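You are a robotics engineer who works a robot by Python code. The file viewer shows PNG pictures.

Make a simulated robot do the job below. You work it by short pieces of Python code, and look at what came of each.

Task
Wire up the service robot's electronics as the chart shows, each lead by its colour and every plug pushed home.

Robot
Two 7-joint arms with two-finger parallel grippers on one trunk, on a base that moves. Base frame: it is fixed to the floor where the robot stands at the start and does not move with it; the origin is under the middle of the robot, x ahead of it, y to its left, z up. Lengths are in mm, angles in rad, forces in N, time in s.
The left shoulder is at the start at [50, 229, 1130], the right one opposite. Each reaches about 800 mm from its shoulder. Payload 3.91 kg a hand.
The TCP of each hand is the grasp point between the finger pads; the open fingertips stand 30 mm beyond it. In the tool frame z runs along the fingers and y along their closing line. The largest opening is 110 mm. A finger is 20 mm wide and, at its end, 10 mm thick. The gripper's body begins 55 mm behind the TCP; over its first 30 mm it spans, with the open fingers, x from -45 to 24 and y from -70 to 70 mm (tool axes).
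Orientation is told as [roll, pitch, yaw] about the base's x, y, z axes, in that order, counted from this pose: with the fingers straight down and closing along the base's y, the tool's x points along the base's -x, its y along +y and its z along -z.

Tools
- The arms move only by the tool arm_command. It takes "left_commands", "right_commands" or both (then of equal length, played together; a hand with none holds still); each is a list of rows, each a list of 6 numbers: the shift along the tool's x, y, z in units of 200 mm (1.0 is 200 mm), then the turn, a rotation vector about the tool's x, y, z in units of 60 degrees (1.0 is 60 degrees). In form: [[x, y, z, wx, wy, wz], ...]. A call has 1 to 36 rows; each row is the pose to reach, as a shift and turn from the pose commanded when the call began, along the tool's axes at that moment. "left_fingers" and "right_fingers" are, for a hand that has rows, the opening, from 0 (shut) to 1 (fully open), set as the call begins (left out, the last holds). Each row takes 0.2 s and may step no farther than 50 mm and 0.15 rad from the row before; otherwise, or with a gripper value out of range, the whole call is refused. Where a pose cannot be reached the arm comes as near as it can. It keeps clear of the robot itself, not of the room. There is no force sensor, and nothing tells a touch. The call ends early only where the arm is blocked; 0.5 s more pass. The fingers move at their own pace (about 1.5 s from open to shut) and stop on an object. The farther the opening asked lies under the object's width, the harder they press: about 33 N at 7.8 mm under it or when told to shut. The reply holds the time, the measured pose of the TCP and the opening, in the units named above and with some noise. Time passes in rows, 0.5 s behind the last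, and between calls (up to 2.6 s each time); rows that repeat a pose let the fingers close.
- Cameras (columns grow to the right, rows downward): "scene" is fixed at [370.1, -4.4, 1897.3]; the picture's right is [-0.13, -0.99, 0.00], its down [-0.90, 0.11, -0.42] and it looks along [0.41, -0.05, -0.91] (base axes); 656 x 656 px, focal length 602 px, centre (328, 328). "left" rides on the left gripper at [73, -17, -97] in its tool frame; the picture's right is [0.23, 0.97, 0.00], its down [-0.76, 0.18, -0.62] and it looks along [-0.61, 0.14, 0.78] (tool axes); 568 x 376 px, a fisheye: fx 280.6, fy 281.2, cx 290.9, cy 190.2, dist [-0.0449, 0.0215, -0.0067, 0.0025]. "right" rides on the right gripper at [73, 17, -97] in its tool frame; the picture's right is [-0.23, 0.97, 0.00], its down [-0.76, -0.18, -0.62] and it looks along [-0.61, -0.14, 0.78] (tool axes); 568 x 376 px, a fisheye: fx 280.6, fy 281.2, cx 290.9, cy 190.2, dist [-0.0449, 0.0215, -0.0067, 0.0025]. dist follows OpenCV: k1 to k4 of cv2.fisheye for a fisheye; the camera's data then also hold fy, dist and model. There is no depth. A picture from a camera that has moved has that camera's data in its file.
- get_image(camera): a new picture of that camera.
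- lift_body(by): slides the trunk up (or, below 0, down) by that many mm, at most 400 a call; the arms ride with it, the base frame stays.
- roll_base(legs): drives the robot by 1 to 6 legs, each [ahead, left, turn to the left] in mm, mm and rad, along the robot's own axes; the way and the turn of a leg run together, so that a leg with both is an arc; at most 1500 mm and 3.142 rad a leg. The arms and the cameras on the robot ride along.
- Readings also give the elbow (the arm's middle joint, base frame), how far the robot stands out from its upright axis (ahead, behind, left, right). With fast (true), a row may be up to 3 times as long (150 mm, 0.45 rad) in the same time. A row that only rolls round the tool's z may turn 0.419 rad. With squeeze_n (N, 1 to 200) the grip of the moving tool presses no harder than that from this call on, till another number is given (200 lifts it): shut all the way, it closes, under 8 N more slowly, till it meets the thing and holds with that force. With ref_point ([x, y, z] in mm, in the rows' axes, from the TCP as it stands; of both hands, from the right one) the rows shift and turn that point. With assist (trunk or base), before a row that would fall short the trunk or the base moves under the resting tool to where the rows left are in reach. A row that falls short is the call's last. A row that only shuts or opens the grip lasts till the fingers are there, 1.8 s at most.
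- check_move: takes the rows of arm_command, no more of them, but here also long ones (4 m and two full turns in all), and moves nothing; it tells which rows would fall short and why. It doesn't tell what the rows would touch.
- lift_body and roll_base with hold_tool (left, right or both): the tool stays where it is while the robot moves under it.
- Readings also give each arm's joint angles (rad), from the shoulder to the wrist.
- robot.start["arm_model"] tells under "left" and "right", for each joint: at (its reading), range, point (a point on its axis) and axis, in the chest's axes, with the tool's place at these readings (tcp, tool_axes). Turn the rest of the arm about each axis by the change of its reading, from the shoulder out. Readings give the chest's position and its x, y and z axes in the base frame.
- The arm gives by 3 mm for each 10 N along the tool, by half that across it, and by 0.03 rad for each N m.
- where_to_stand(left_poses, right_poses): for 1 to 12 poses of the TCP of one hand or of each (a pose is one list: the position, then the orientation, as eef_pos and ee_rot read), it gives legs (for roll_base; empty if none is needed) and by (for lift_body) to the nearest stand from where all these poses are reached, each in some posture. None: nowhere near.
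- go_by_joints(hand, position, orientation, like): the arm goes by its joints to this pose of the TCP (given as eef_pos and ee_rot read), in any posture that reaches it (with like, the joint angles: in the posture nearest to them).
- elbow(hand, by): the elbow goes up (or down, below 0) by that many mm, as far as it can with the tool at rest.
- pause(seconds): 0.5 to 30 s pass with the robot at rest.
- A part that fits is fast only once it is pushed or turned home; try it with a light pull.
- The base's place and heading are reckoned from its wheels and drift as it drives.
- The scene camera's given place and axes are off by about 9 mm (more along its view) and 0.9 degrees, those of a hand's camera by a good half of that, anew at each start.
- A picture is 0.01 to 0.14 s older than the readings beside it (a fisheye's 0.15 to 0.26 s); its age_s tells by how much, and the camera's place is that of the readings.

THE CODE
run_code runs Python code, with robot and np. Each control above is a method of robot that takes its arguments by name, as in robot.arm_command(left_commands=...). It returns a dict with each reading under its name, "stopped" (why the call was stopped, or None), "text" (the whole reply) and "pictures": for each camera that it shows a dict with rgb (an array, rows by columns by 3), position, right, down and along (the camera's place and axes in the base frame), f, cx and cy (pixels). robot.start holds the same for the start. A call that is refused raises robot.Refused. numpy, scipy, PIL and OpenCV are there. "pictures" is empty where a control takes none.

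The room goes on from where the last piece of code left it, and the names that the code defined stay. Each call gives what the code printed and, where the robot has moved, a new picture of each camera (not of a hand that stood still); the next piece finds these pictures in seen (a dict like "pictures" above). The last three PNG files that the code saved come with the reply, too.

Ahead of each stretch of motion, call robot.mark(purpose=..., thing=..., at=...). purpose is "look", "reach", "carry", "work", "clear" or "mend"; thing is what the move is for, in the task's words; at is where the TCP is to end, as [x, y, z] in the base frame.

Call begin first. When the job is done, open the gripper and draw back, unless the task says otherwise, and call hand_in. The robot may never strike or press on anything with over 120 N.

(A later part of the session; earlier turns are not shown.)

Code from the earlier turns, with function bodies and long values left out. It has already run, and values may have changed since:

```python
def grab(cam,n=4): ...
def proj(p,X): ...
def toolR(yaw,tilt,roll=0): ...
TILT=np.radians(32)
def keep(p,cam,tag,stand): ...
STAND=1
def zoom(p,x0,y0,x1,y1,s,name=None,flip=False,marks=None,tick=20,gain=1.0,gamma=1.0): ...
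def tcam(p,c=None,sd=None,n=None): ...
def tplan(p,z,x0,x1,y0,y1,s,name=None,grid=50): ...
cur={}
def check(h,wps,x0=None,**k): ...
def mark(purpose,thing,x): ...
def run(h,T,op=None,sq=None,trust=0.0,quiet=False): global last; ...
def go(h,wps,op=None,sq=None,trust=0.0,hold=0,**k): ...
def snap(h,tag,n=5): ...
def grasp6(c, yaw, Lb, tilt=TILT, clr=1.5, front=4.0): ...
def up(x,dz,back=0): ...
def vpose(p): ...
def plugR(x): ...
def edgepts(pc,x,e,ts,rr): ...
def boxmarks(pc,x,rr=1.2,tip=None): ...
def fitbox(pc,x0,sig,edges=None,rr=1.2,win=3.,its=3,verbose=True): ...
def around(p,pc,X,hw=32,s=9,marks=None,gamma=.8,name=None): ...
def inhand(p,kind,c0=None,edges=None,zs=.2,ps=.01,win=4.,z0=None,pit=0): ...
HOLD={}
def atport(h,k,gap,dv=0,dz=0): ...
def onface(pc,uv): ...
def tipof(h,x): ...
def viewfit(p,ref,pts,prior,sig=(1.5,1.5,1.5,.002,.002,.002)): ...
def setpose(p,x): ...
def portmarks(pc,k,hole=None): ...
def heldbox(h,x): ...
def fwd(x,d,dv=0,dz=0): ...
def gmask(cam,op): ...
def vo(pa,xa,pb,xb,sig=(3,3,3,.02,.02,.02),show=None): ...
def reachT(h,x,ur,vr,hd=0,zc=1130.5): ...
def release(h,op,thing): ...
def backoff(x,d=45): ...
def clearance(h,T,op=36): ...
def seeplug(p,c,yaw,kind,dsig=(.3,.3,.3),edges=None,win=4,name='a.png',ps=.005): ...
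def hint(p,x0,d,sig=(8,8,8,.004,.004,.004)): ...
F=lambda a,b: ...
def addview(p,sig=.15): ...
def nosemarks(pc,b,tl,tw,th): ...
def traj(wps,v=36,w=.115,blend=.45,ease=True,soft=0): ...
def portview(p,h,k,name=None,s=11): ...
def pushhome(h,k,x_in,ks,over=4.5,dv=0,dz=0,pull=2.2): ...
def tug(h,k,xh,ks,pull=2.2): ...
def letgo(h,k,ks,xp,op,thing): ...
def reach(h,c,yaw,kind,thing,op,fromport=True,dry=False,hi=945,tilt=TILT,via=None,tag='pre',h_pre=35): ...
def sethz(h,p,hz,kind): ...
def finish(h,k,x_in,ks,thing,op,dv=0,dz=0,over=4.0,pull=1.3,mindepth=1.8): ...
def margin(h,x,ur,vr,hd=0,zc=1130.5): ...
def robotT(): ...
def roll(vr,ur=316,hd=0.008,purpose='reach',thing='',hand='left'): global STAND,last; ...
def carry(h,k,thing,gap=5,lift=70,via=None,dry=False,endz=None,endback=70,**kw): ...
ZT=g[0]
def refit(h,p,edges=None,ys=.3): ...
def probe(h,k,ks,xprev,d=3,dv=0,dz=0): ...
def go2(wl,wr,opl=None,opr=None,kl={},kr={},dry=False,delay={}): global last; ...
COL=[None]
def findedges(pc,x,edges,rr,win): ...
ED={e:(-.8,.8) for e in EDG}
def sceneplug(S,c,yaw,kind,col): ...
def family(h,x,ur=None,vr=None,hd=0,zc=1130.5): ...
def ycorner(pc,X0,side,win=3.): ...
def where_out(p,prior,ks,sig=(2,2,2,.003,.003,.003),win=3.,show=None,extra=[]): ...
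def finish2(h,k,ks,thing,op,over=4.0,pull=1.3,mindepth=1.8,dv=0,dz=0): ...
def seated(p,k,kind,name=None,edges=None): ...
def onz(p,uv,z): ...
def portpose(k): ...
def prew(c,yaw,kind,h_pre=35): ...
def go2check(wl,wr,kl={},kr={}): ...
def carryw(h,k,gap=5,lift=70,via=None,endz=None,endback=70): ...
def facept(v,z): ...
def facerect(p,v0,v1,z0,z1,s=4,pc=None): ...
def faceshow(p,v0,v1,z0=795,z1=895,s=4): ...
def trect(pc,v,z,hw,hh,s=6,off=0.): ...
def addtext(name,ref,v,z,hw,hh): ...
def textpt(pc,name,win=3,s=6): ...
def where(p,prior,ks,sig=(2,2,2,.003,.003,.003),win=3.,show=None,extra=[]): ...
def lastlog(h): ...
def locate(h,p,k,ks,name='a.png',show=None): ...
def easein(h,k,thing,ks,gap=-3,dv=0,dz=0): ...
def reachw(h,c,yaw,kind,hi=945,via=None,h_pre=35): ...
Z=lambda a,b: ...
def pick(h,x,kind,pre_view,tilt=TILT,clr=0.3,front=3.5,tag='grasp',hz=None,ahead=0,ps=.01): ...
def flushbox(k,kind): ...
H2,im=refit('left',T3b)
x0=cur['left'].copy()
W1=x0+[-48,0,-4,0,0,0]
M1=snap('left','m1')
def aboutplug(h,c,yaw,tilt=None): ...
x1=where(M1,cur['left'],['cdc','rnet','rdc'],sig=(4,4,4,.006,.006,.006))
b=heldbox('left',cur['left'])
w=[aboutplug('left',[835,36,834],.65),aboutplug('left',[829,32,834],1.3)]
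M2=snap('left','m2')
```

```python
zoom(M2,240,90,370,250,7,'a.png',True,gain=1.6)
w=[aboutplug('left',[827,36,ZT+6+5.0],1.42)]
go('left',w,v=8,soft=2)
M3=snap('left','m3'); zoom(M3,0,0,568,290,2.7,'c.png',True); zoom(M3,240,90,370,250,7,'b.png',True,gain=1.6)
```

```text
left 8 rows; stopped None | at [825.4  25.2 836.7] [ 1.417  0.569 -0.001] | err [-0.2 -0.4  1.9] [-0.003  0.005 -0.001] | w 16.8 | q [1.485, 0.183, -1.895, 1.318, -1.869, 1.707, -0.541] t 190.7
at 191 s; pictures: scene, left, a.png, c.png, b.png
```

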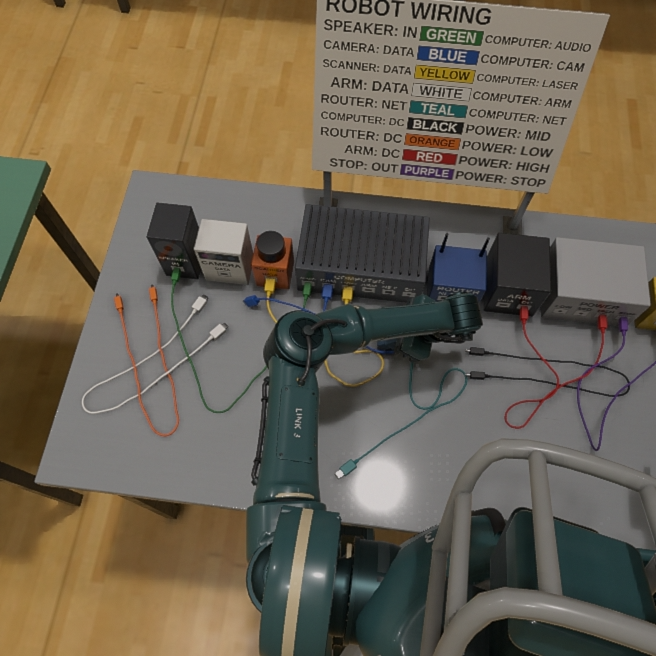

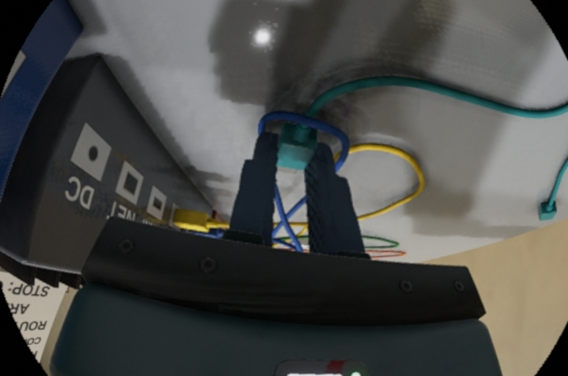

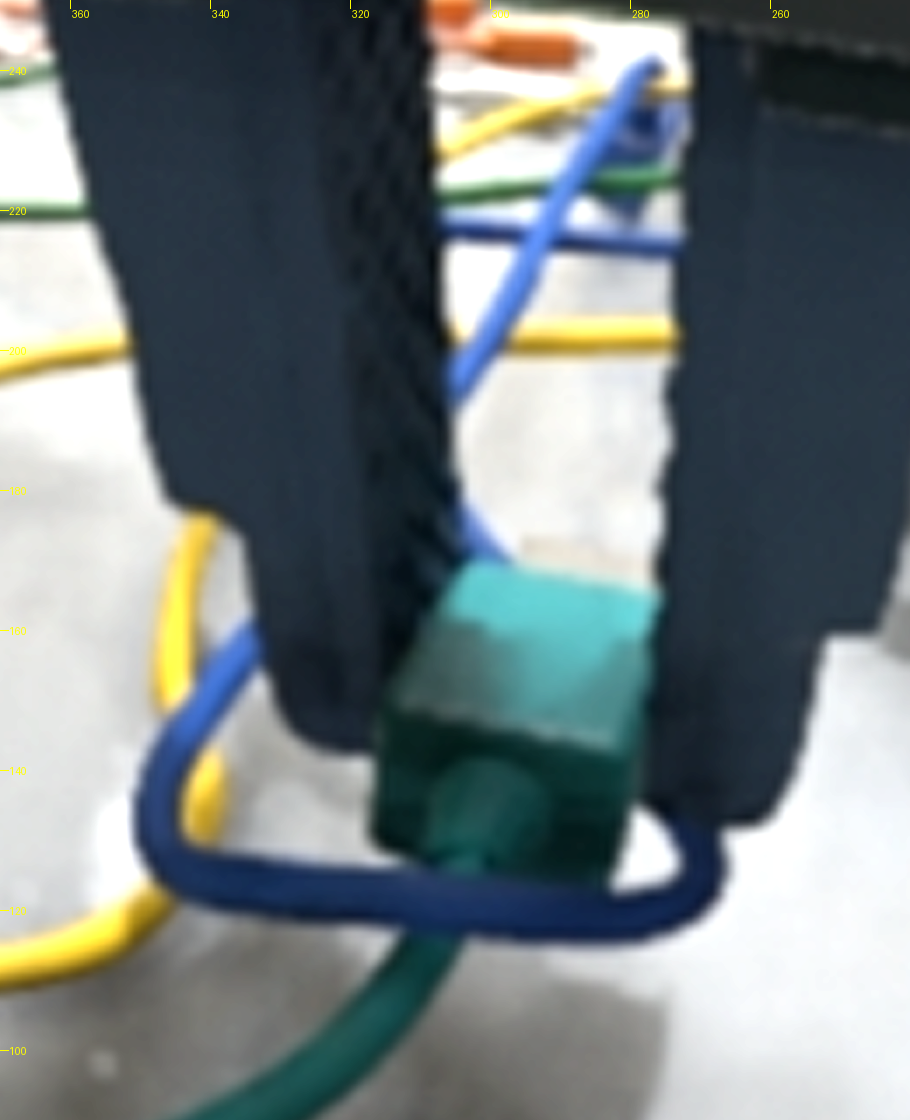

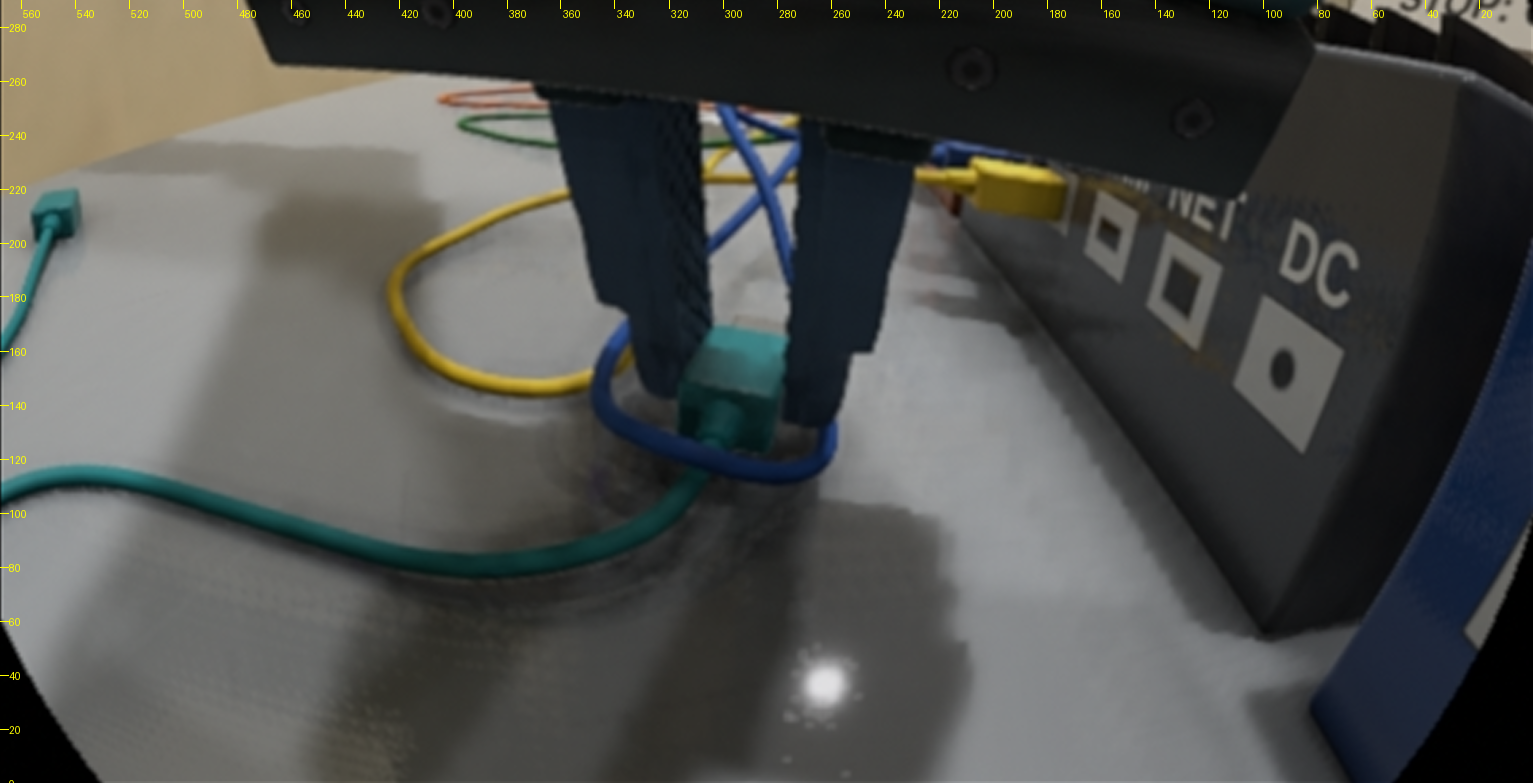

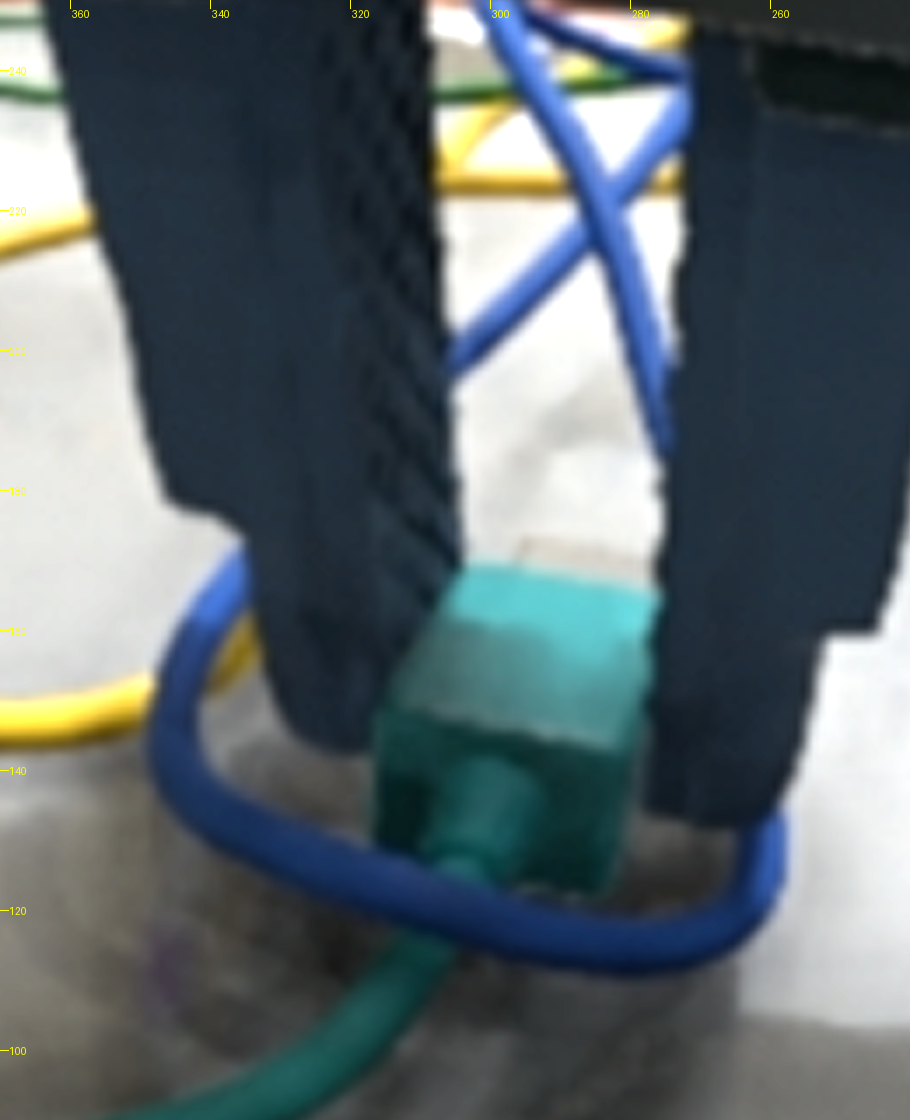

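```python
x0=cur['left'].copy()
go('left',[x0+[-2,0,-3.5,0,0,0]],v=4,soft=1)
run('left',np.array([cur['left']]),op=25)
M4=snap('left','m4')
go('left',[up(cur['left'],42,6)],v=16,soft=3)
M5=snap('left','m5'); zoom(M5,0,0,568,290,2.7,'c.png',True); zoom(M4,240,90,370,250,6,'b.png',True,gain=1.6)
```

```text
left 4 rows; stopped None | at [824.8  25.9 834.2] [ 1.417  0.569 -0.008] | err [1.4 0.8 1. ] [ 0.     0.    -0.008] | w 16.8 | q [1.482, 0.183, -1.899, 1.323, -1.876, 1.702, -0.532] t 191.6
left 1 rows; stopped None | at [823.9  24.7 832.6] [ 1.419  0.569 -0.003] | err [-0.8 -1.2 -1.6] [ 0.002 -0.     0.005] | w 24.8 | q [1.482, 0.185, -1.897, 1.325, -1.873, 1.703, -0.534] t 192.2
left 8 rows; stopped None | at [826.   19.8 872.2] [1.418 0.569 0.002] | err [ 3.   1.  -2.4] [-0.002 -0.     0.005] | w 24.9 | q [1.546, 0.19, -1.859, 1.358, -1.824, 1.766, -0.543] t 193.9
at 194 s; pictures: scene, left, c.png, b.png
```

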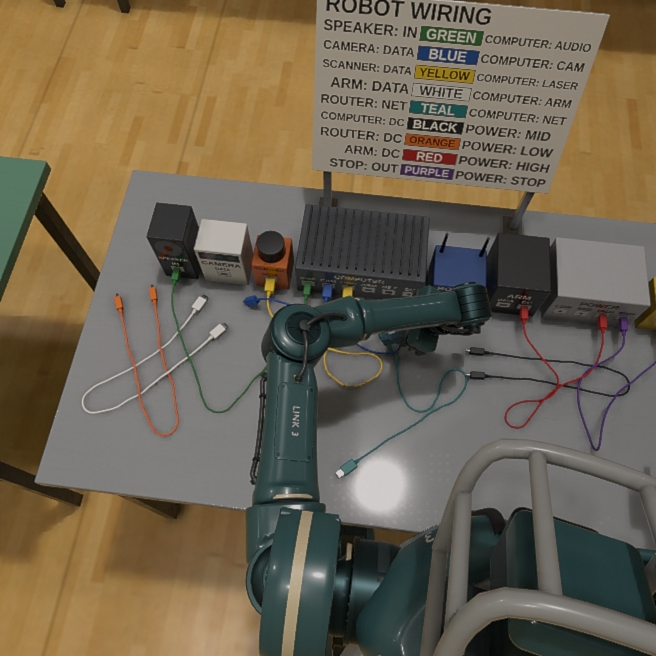

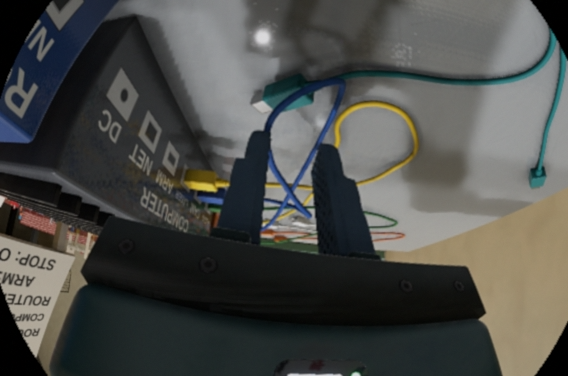

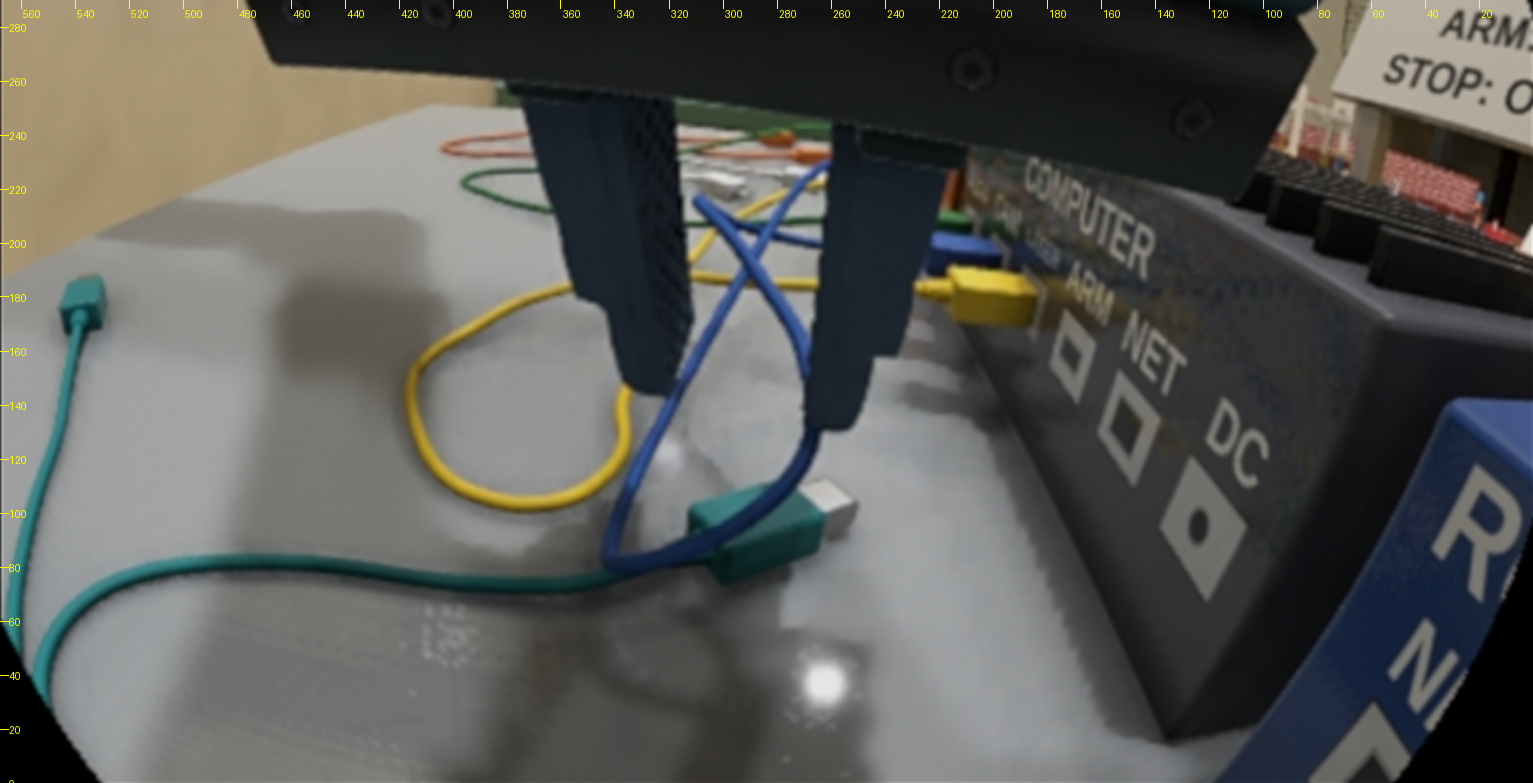

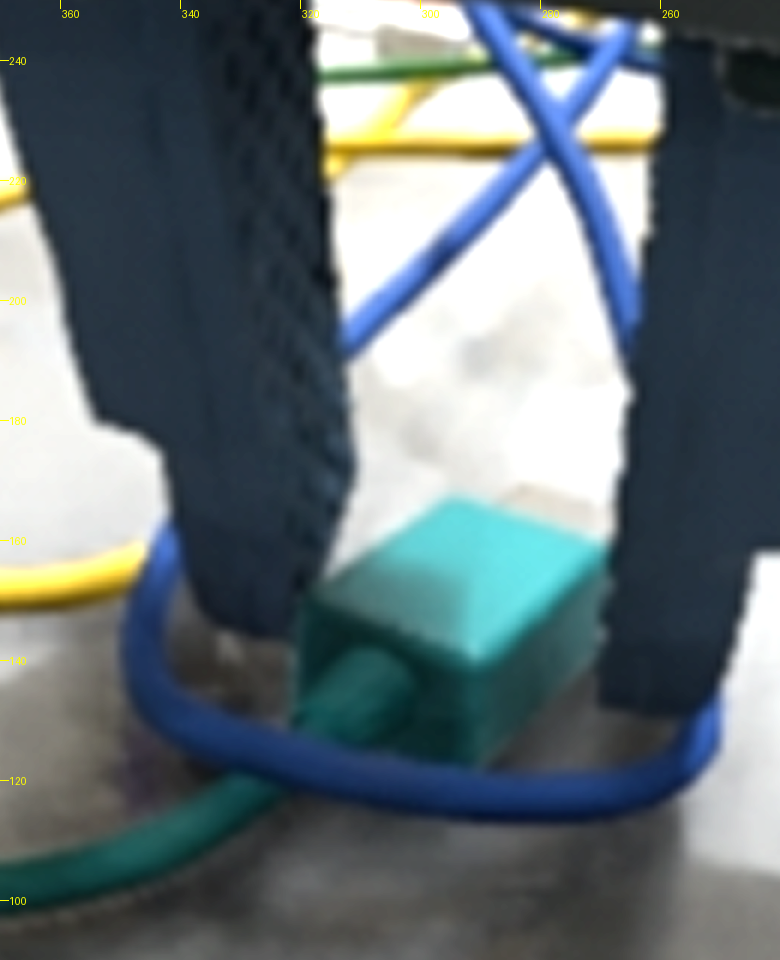

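```python
S=keep(grab('scene',8),'scene','S',STAND)
tplan(S,ZT+40,760,960,130,440,4.5,'a.png',50)
x1=where(M5,cur['left'],['cdc','cnet'],sig=(3,3,3,.004,.004,.004))
zoom(M5,240,170,330,250,11,'b.png',True,gain=1.2)
```

```text
m5 [826.75  17.71 871.06] [1.4197 0.566  0.0014] d [ 0.73 -2.05 -1.14] cdc(25.0x18.4 e-0.1,0.0) cnet(25.1x18.4 e0.1,-0.0)
at 194 s; pictures: a.png, b.png
```

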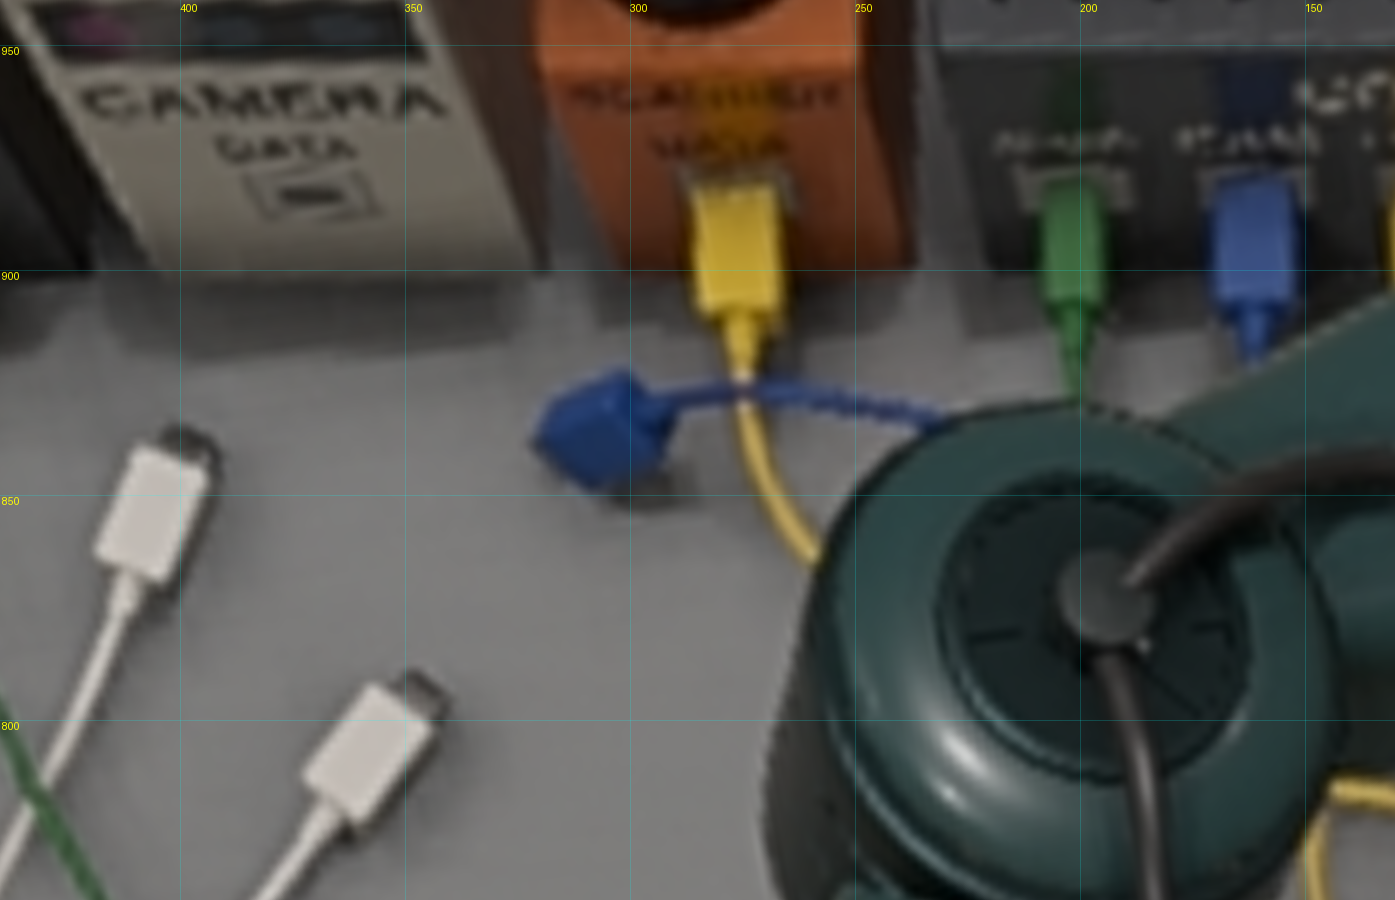

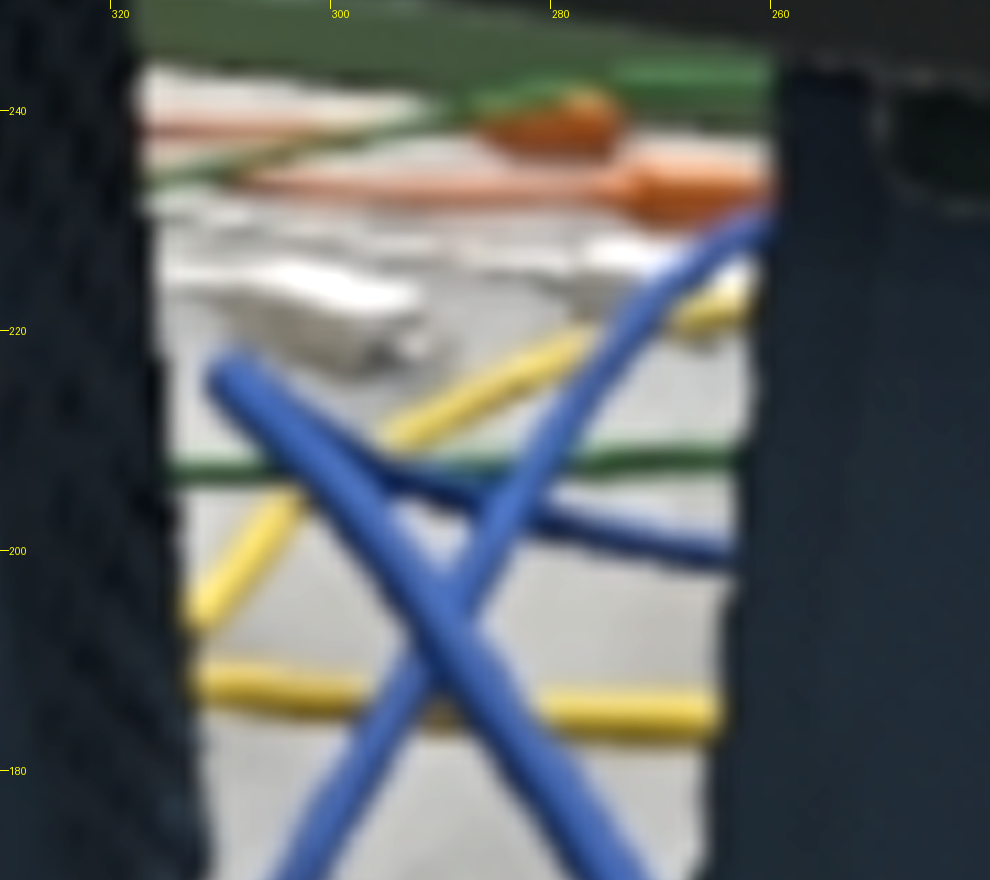

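```python
pcS=tcam(S); o=np.array(pcS['position']); pc=tcam(M5)
curve=np.array([(330-a/11,250-b/11) for a,b in[(400,690),(460,580),(520,480),(590,375),(650,300),(710,250),(765,225)]])
cd=np.vstack([np.linspace(curve[i],curve[i+1],30) for i in range(len(curve)-1)])
for a,b in[(940,422),(900,413),(850,402),(800,394)]:
    P=np.array([960-b/4.5,440-a/4.5,ZT+40]); zs=np.arange(820,880,.25); X=o+(P-o)*((zs-o[2])/(P[2]-o[2]))[:,None]
    d=np.linalg.norm(proj(pc,X)[:,None]-cd[None],axis=2).min(1); print(X[d.argmin()].round(1),d.min().round(2))
print(o)
```

```text
[858.8 229.  853.8] 1.3
[861.2 237.9 853. ] 2.67
[864. 249. 852.] 4.24
[866.5 260.2 850.5] 5.27
[ 359.86184517   89.20224539 1895.11380483]
at 194 s; pictures: none, as the robot has not moved
```

```python
cur['left']=x1.copy()
def cablegrip(P,yaw,depth=16,tilt=TILT): return np.r_[np.array(P,float)-toolR(yaw,tilt)[:,2]*depth,yaw,tilt,0]
GC=cablegrip((861,238,852),1.0)
w=[up(cur['left'],55),np.array([830,130,938,1.15,TILT,0]),up(GC,55,18),up(GC,38,12)]
check('left',w+[GC],soft=3); clearance('left',traj([cur['left']]+w+[GC],soft=3),30)
```

```text
14 rows: every row is in reach
to faces [21 32 35 60 57 52 42 39 33 -2 -3 -4 -4 -4] | body over table 86 | tips [ 55  80  99 104 106 104  99  90  66  47  38  37  37  37]
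at 194 s; pictures: scene
```

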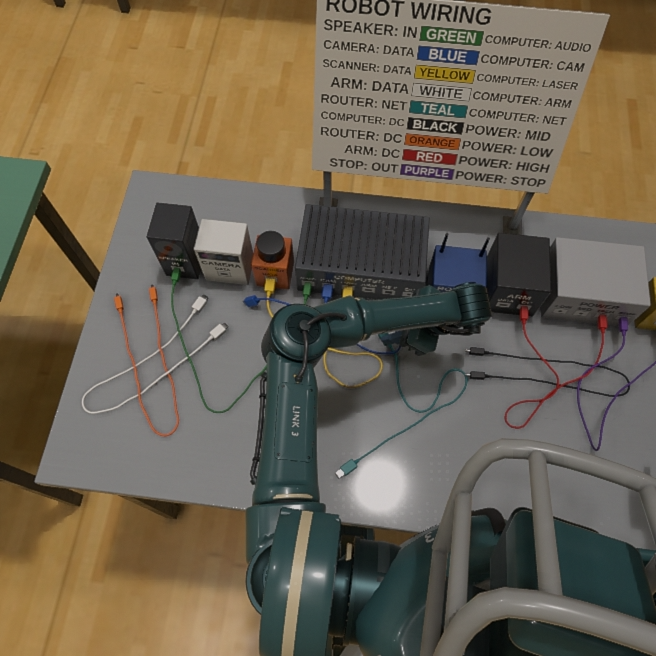

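```python
GC=cablegrip((861,238,852),.92)
w=[up(cur['left'],55),np.array([830,130,938,1.15,TILT,0]),up(GC,55,18),up(GC,38,12)]
mark('mend','blue lead, to lift its loose plug into the open',GC)
go('left',w,op=30,soft=3)
M6=snap('left','m6'); zoom(M6,0,0,568,290,2.7,'c.png',True)
S=keep(grab('scene',8),'scene','S',STAND)
tplan(S,ZT+40,700,960,-50,440,3,'a.png',50)
```

```text
left 12 rows; stopped None | at [845.6 224.9 907.1] [0.923 0.557 0.001] | err [-3.   3.2  3.5] [ 0.003 -0.002  0.001] | w 29.8 | q [1.751, 0.836, -2.009, 1.763, -2.053, 1.422, -1.199] t 196.8
at 197 s; pictures: scene, left, c.png, a.png
```

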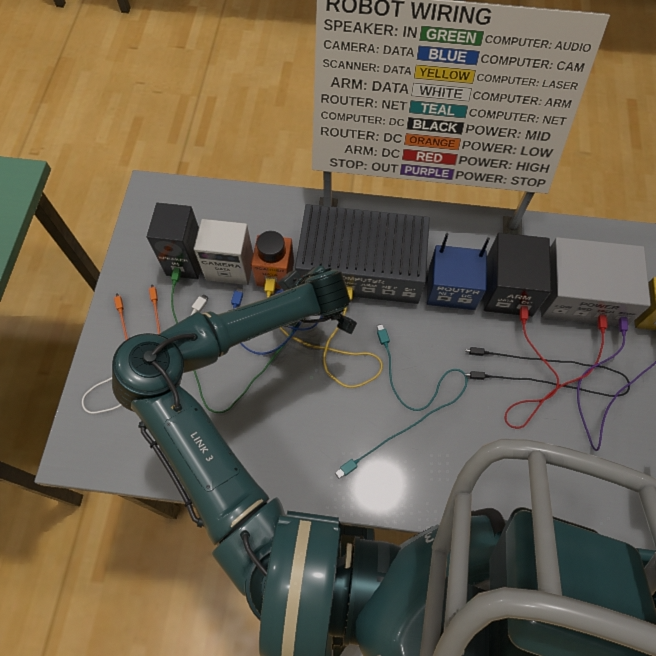

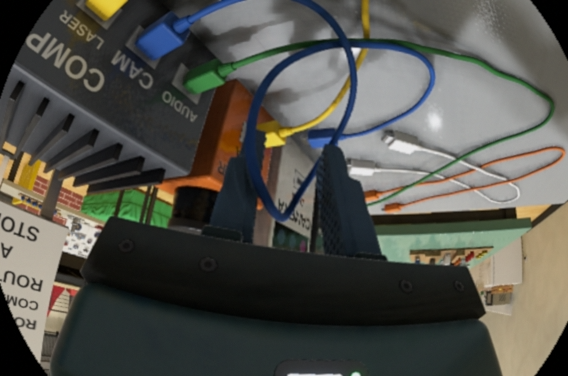

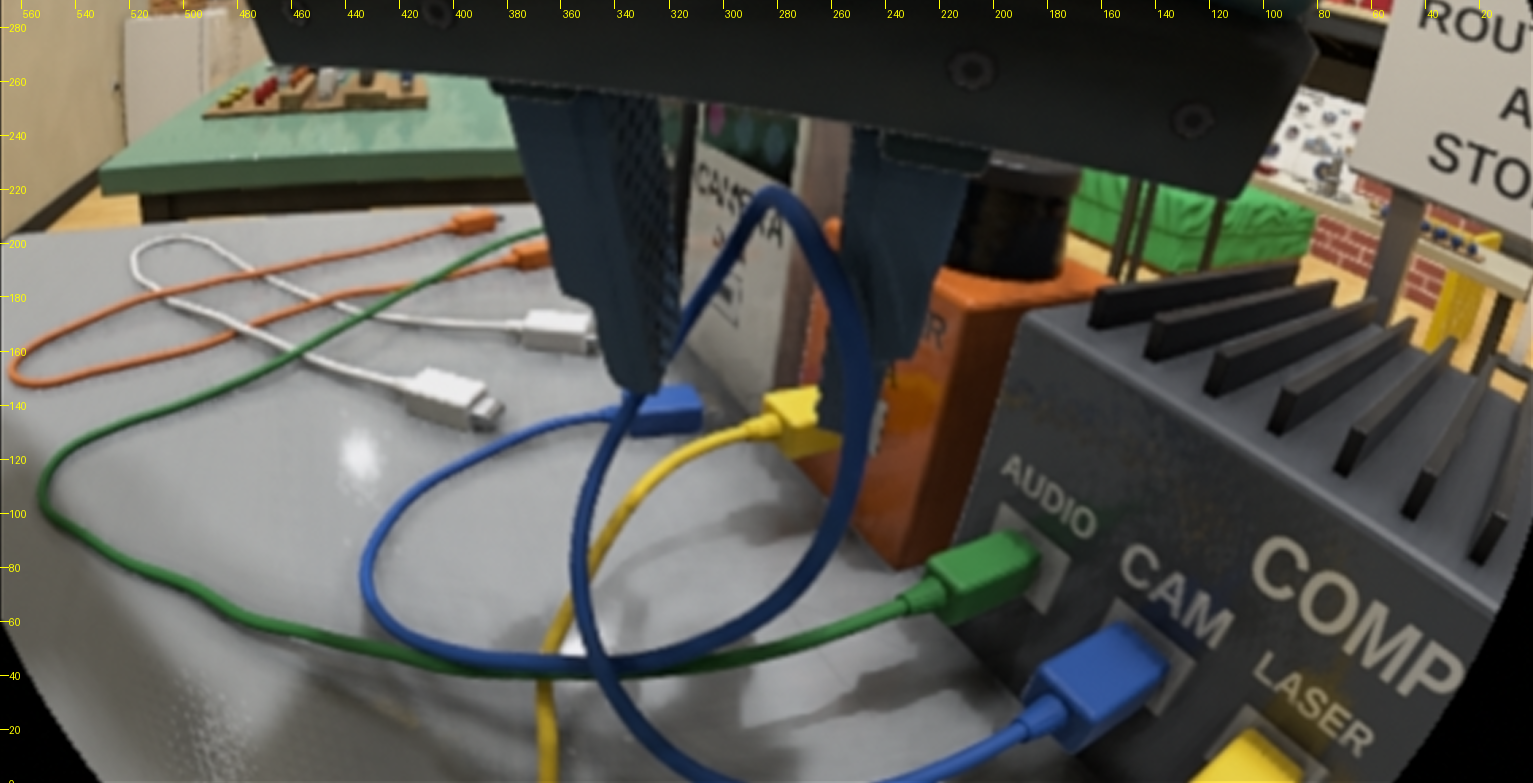

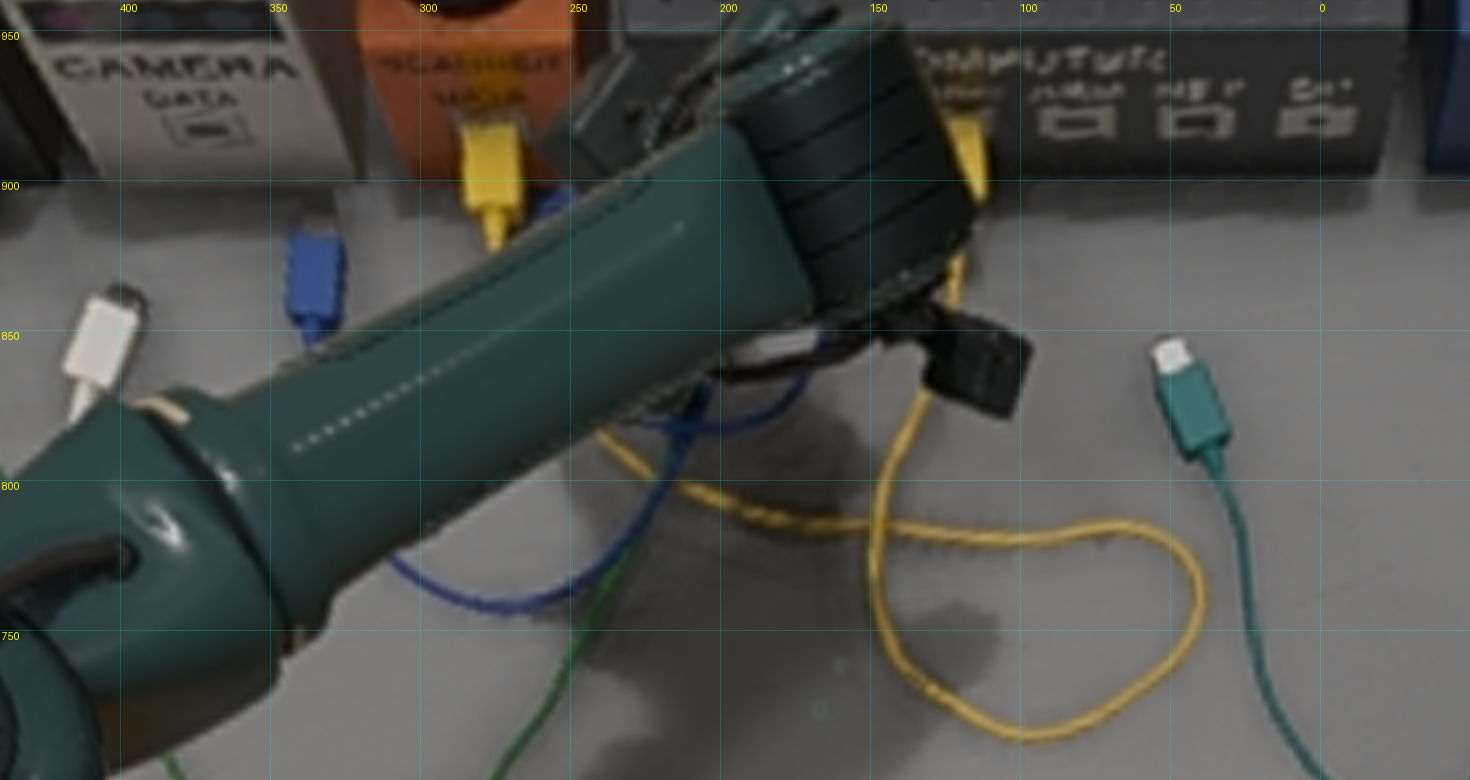

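```python
cBl,yBl=sceneplug(S,(884,343),0,'blue','blue'); print(cBl,np.degrees(yBl))
if abs(yBl)>.3: yBl=0
GB=grasp6(cBl,yBl,28)
x0=cur['left'].copy()
w=[up(x0,52),np.array([845,305,958,.3,TILT,0]),up(GB,85,15)+[0,8,0,0,0,0],up(GB,42,10)]
check('left',w+[GB],soft=3); clearance('left',traj([x0]+w+[GB],soft=3),32)
```

```text
[881.69714845 343.19929108] -1.002217668035285
16 rows: every row is in reach
to faces [38 38 38 38 39 41 42 42 42 38 33 29 26 26 26 26] | body over table 51 | tips [ 92 117 128 130 129 127 122 112  96  65  34  13   3   2   2   1]
at 197 s; pictures: scene
```

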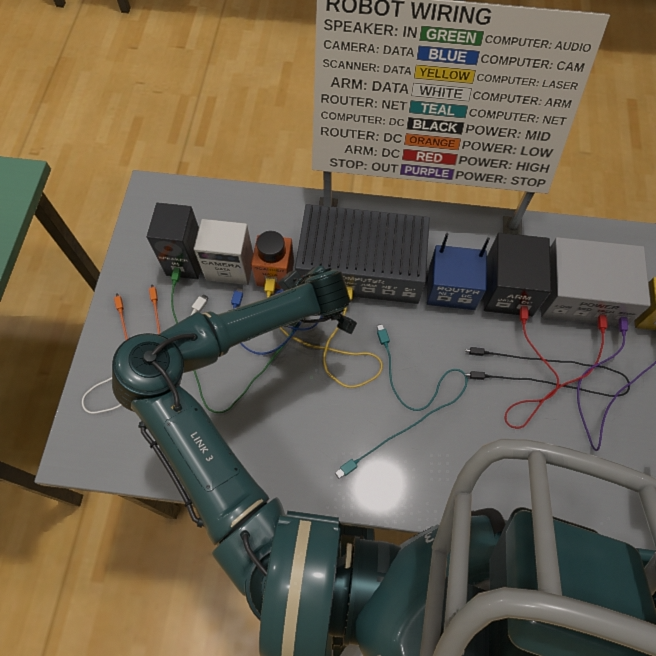

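```python
mark('mend','second blue plug, pulled out of CAMERA DATA',GB)
w=[up(x0,52),np.array([845,305,958,.3,TILT,0]),up(GB,80,15)+[0,6,0,0,0,0]]
go('left',w,op=32,soft=3)
M7=snap('left','m7'); zoom(M7,0,0,568,290,2.7,'c.png',True)
```

```text
left 14 rows; stopped None | at [851. 347. 909.] [-0.016  0.561 -0.005] | err [-1.4 -2.8 -1.6] [ 0.002  0.003 -0.005] | w 31.8 | q [1.765, 1.3, -2.0, 1.66, -1.777, 0.803, -2.69] t 199.6
at 200 s; pictures: scene, left, c.png
```

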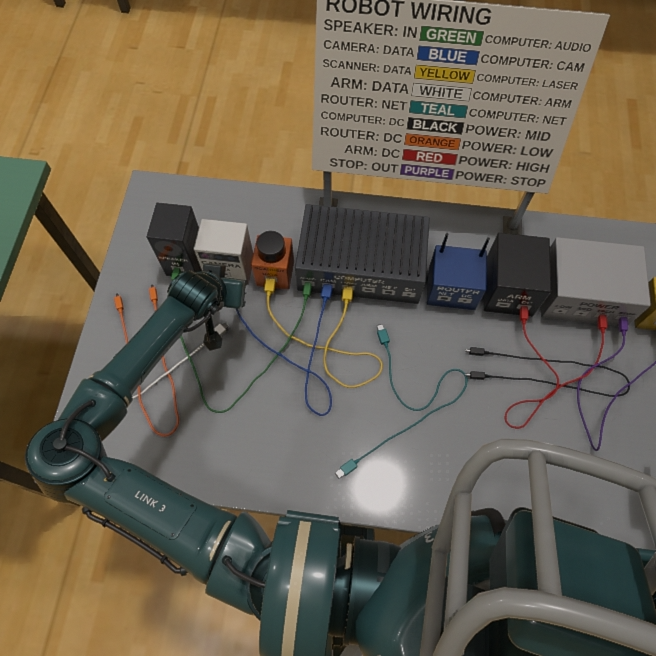

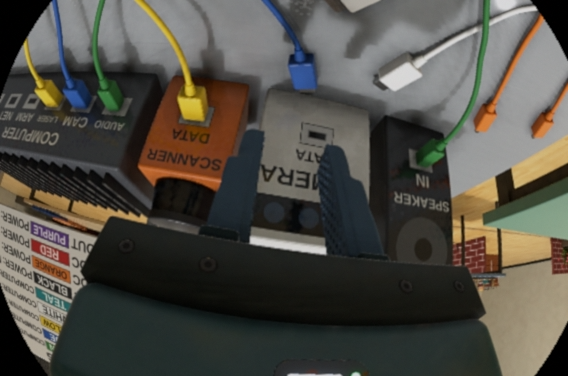

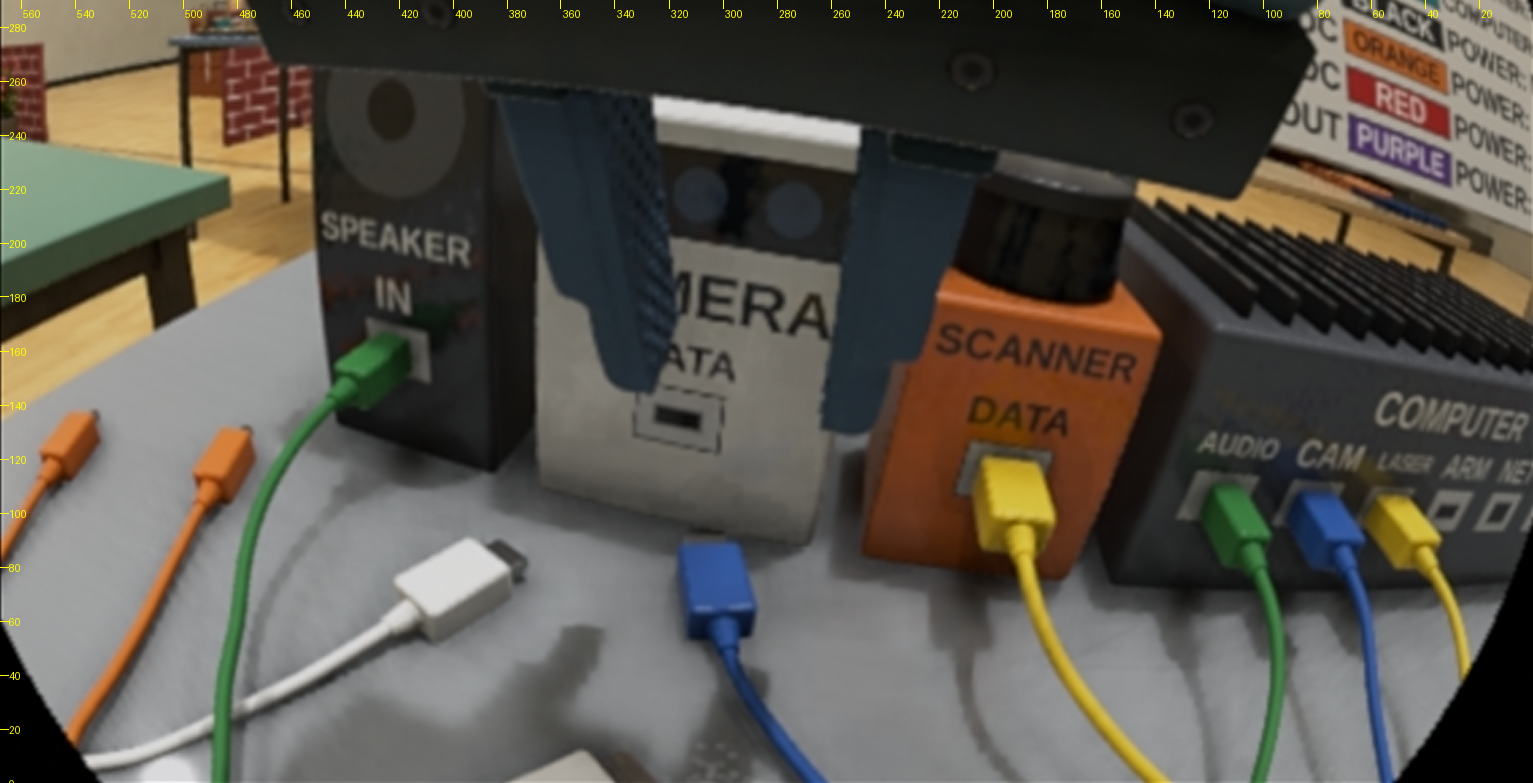

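```python
x1=where(M7,cur['left'],['#scanD','#spkIN','#audio','cam*'],sig=(4,4,4,.004,.004,.004))
COL[0]='blue'
a=onz(M7,F(710,543),ZT+12); b=onz(M7,F(720,612),ZT+12); y0=np.arctan2(*(a-b)[1::-1]); c0=(a+b)[:2]/2; print(c0,np.degrees(y0))
x,im=seeplug(M7,c0,y0,'blue',edges=ED); x,im=seeplug(M7,x[:2],x[3],'blue',edges=ED); im.save('a.png')
G=grasp6(x[:2],x[3],28,TILT,.3,4); clearance('left',traj([cur['left'],up(G,14),G]),32)
```

```text
m7 [853.36 349.33 906.47] [-0.0228  0.5602 -0.0073] d [ 2.39  2.37 -2.53] scanD[0.90] e0.1,0.1 spkIN[0.95] e-0.1,0.0 audio[0.94] e-0.1,-0.0 cam*(13.4x5.7) e0.0,-0.1
[885.56079283 351.23866254] 17.143235121990607
box [886.22 350.73 804.28] [ 0.312 -0.    -0.001] [27.98 17.47 12.01] | res ft:-0.0 ft:0.1 rt:-0.4 rt:0.1 rb:1.4 rb:0.0 lt:-0.1 lt:1.1 Rt:-0.4 Rt:0.7 lb:-1.3 lb:-1.6 rl:0.1 rl:0.8 rR:0.2 rR:0.1 fl:0.5 fl:-0.3
box [886.21 350.73 804.28] [ 0.313 -0.    -0.001] [27.98 17.47 12.02] | res ft:-0.0 ft:0.1 rt:-0.4 rt:0.1 rb:1.5 rb:-0.0 lt:-0.1 lt:1.2 Rt:-0.4 Rt:0.7 lb:-1.3 lb:-1.6 rl:0.1 rl:0.8 rR:0.2 rR:0.1 fl:0.5 fl:-0.3
to faces [39 31 22 16 14] | body over table 50 | tips [71 52 29 11  0]
at 200 s; pictures: a.png
```

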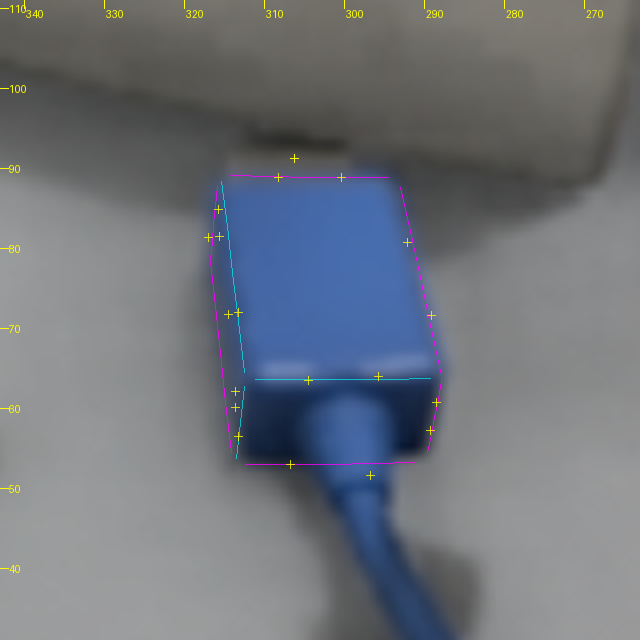

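```python
xx=x.copy(); xx[3]=.27
B6,im=pick('left',xx,'blue',M7,tag='b3grasp',hz=31.5,front=4.0)
x2=where(B6,vpose(B6),['#scanD','#spkIN'],sig=(3,3,3,.003,.003,.003)); print(x2[2]-ZT)
im.save('a.png'); zoom(B6,0,0,568,290,2.7,'c.png',True)
```

```text
left 8 rows; stopped None | at [869.8 347.  830.7] [0.272 0.561 0.005] | err [-2.5  0.1  1.3] [0.002 0.003 0.005] | w 31.7 | q [1.602, 1.124, -2.068, 1.543, -2.077, 0.726, -2.124] t 201.5
left 1 rows; stopped None | at [870.1 345.2 831.9] [0.273 0.562 0.002] | err [-2.3 -1.6  2.5] [0.003 0.003 0.002] | w 16.9 | q [1.6, 1.124, -2.068, 1.545, -2.079, 0.724, -2.122] t 202.3
z readings over table [32.4 33.6 31.8] aim 31.0
box [887.42 351.08 804.36] [0.27  0.003 0.003] [28.01 18.63 12.01] | res ft:-0.1 ft:0.0 rt:-0.1 rt:0.5 lt:0.1 lt:0.0 rl:0.0 rl:-0.1 rR:-0.7 rR:-0.7
in tool [ 0.29 -0.05 29.86] axis [-0.848  0.     0.529] pitch to tool 31.96
height used 31.5
b3grasp [872.34 346.9  829.76] [0.27   0.5607 0.0028] d [-0.02  0.01 -0.05] scanD[0.40] e0.3,-2.6 spkIN[0.10] e1.7,-0.3
31.446330435581103
at 202 s; pictures: scene, left, a.png, c.png
```

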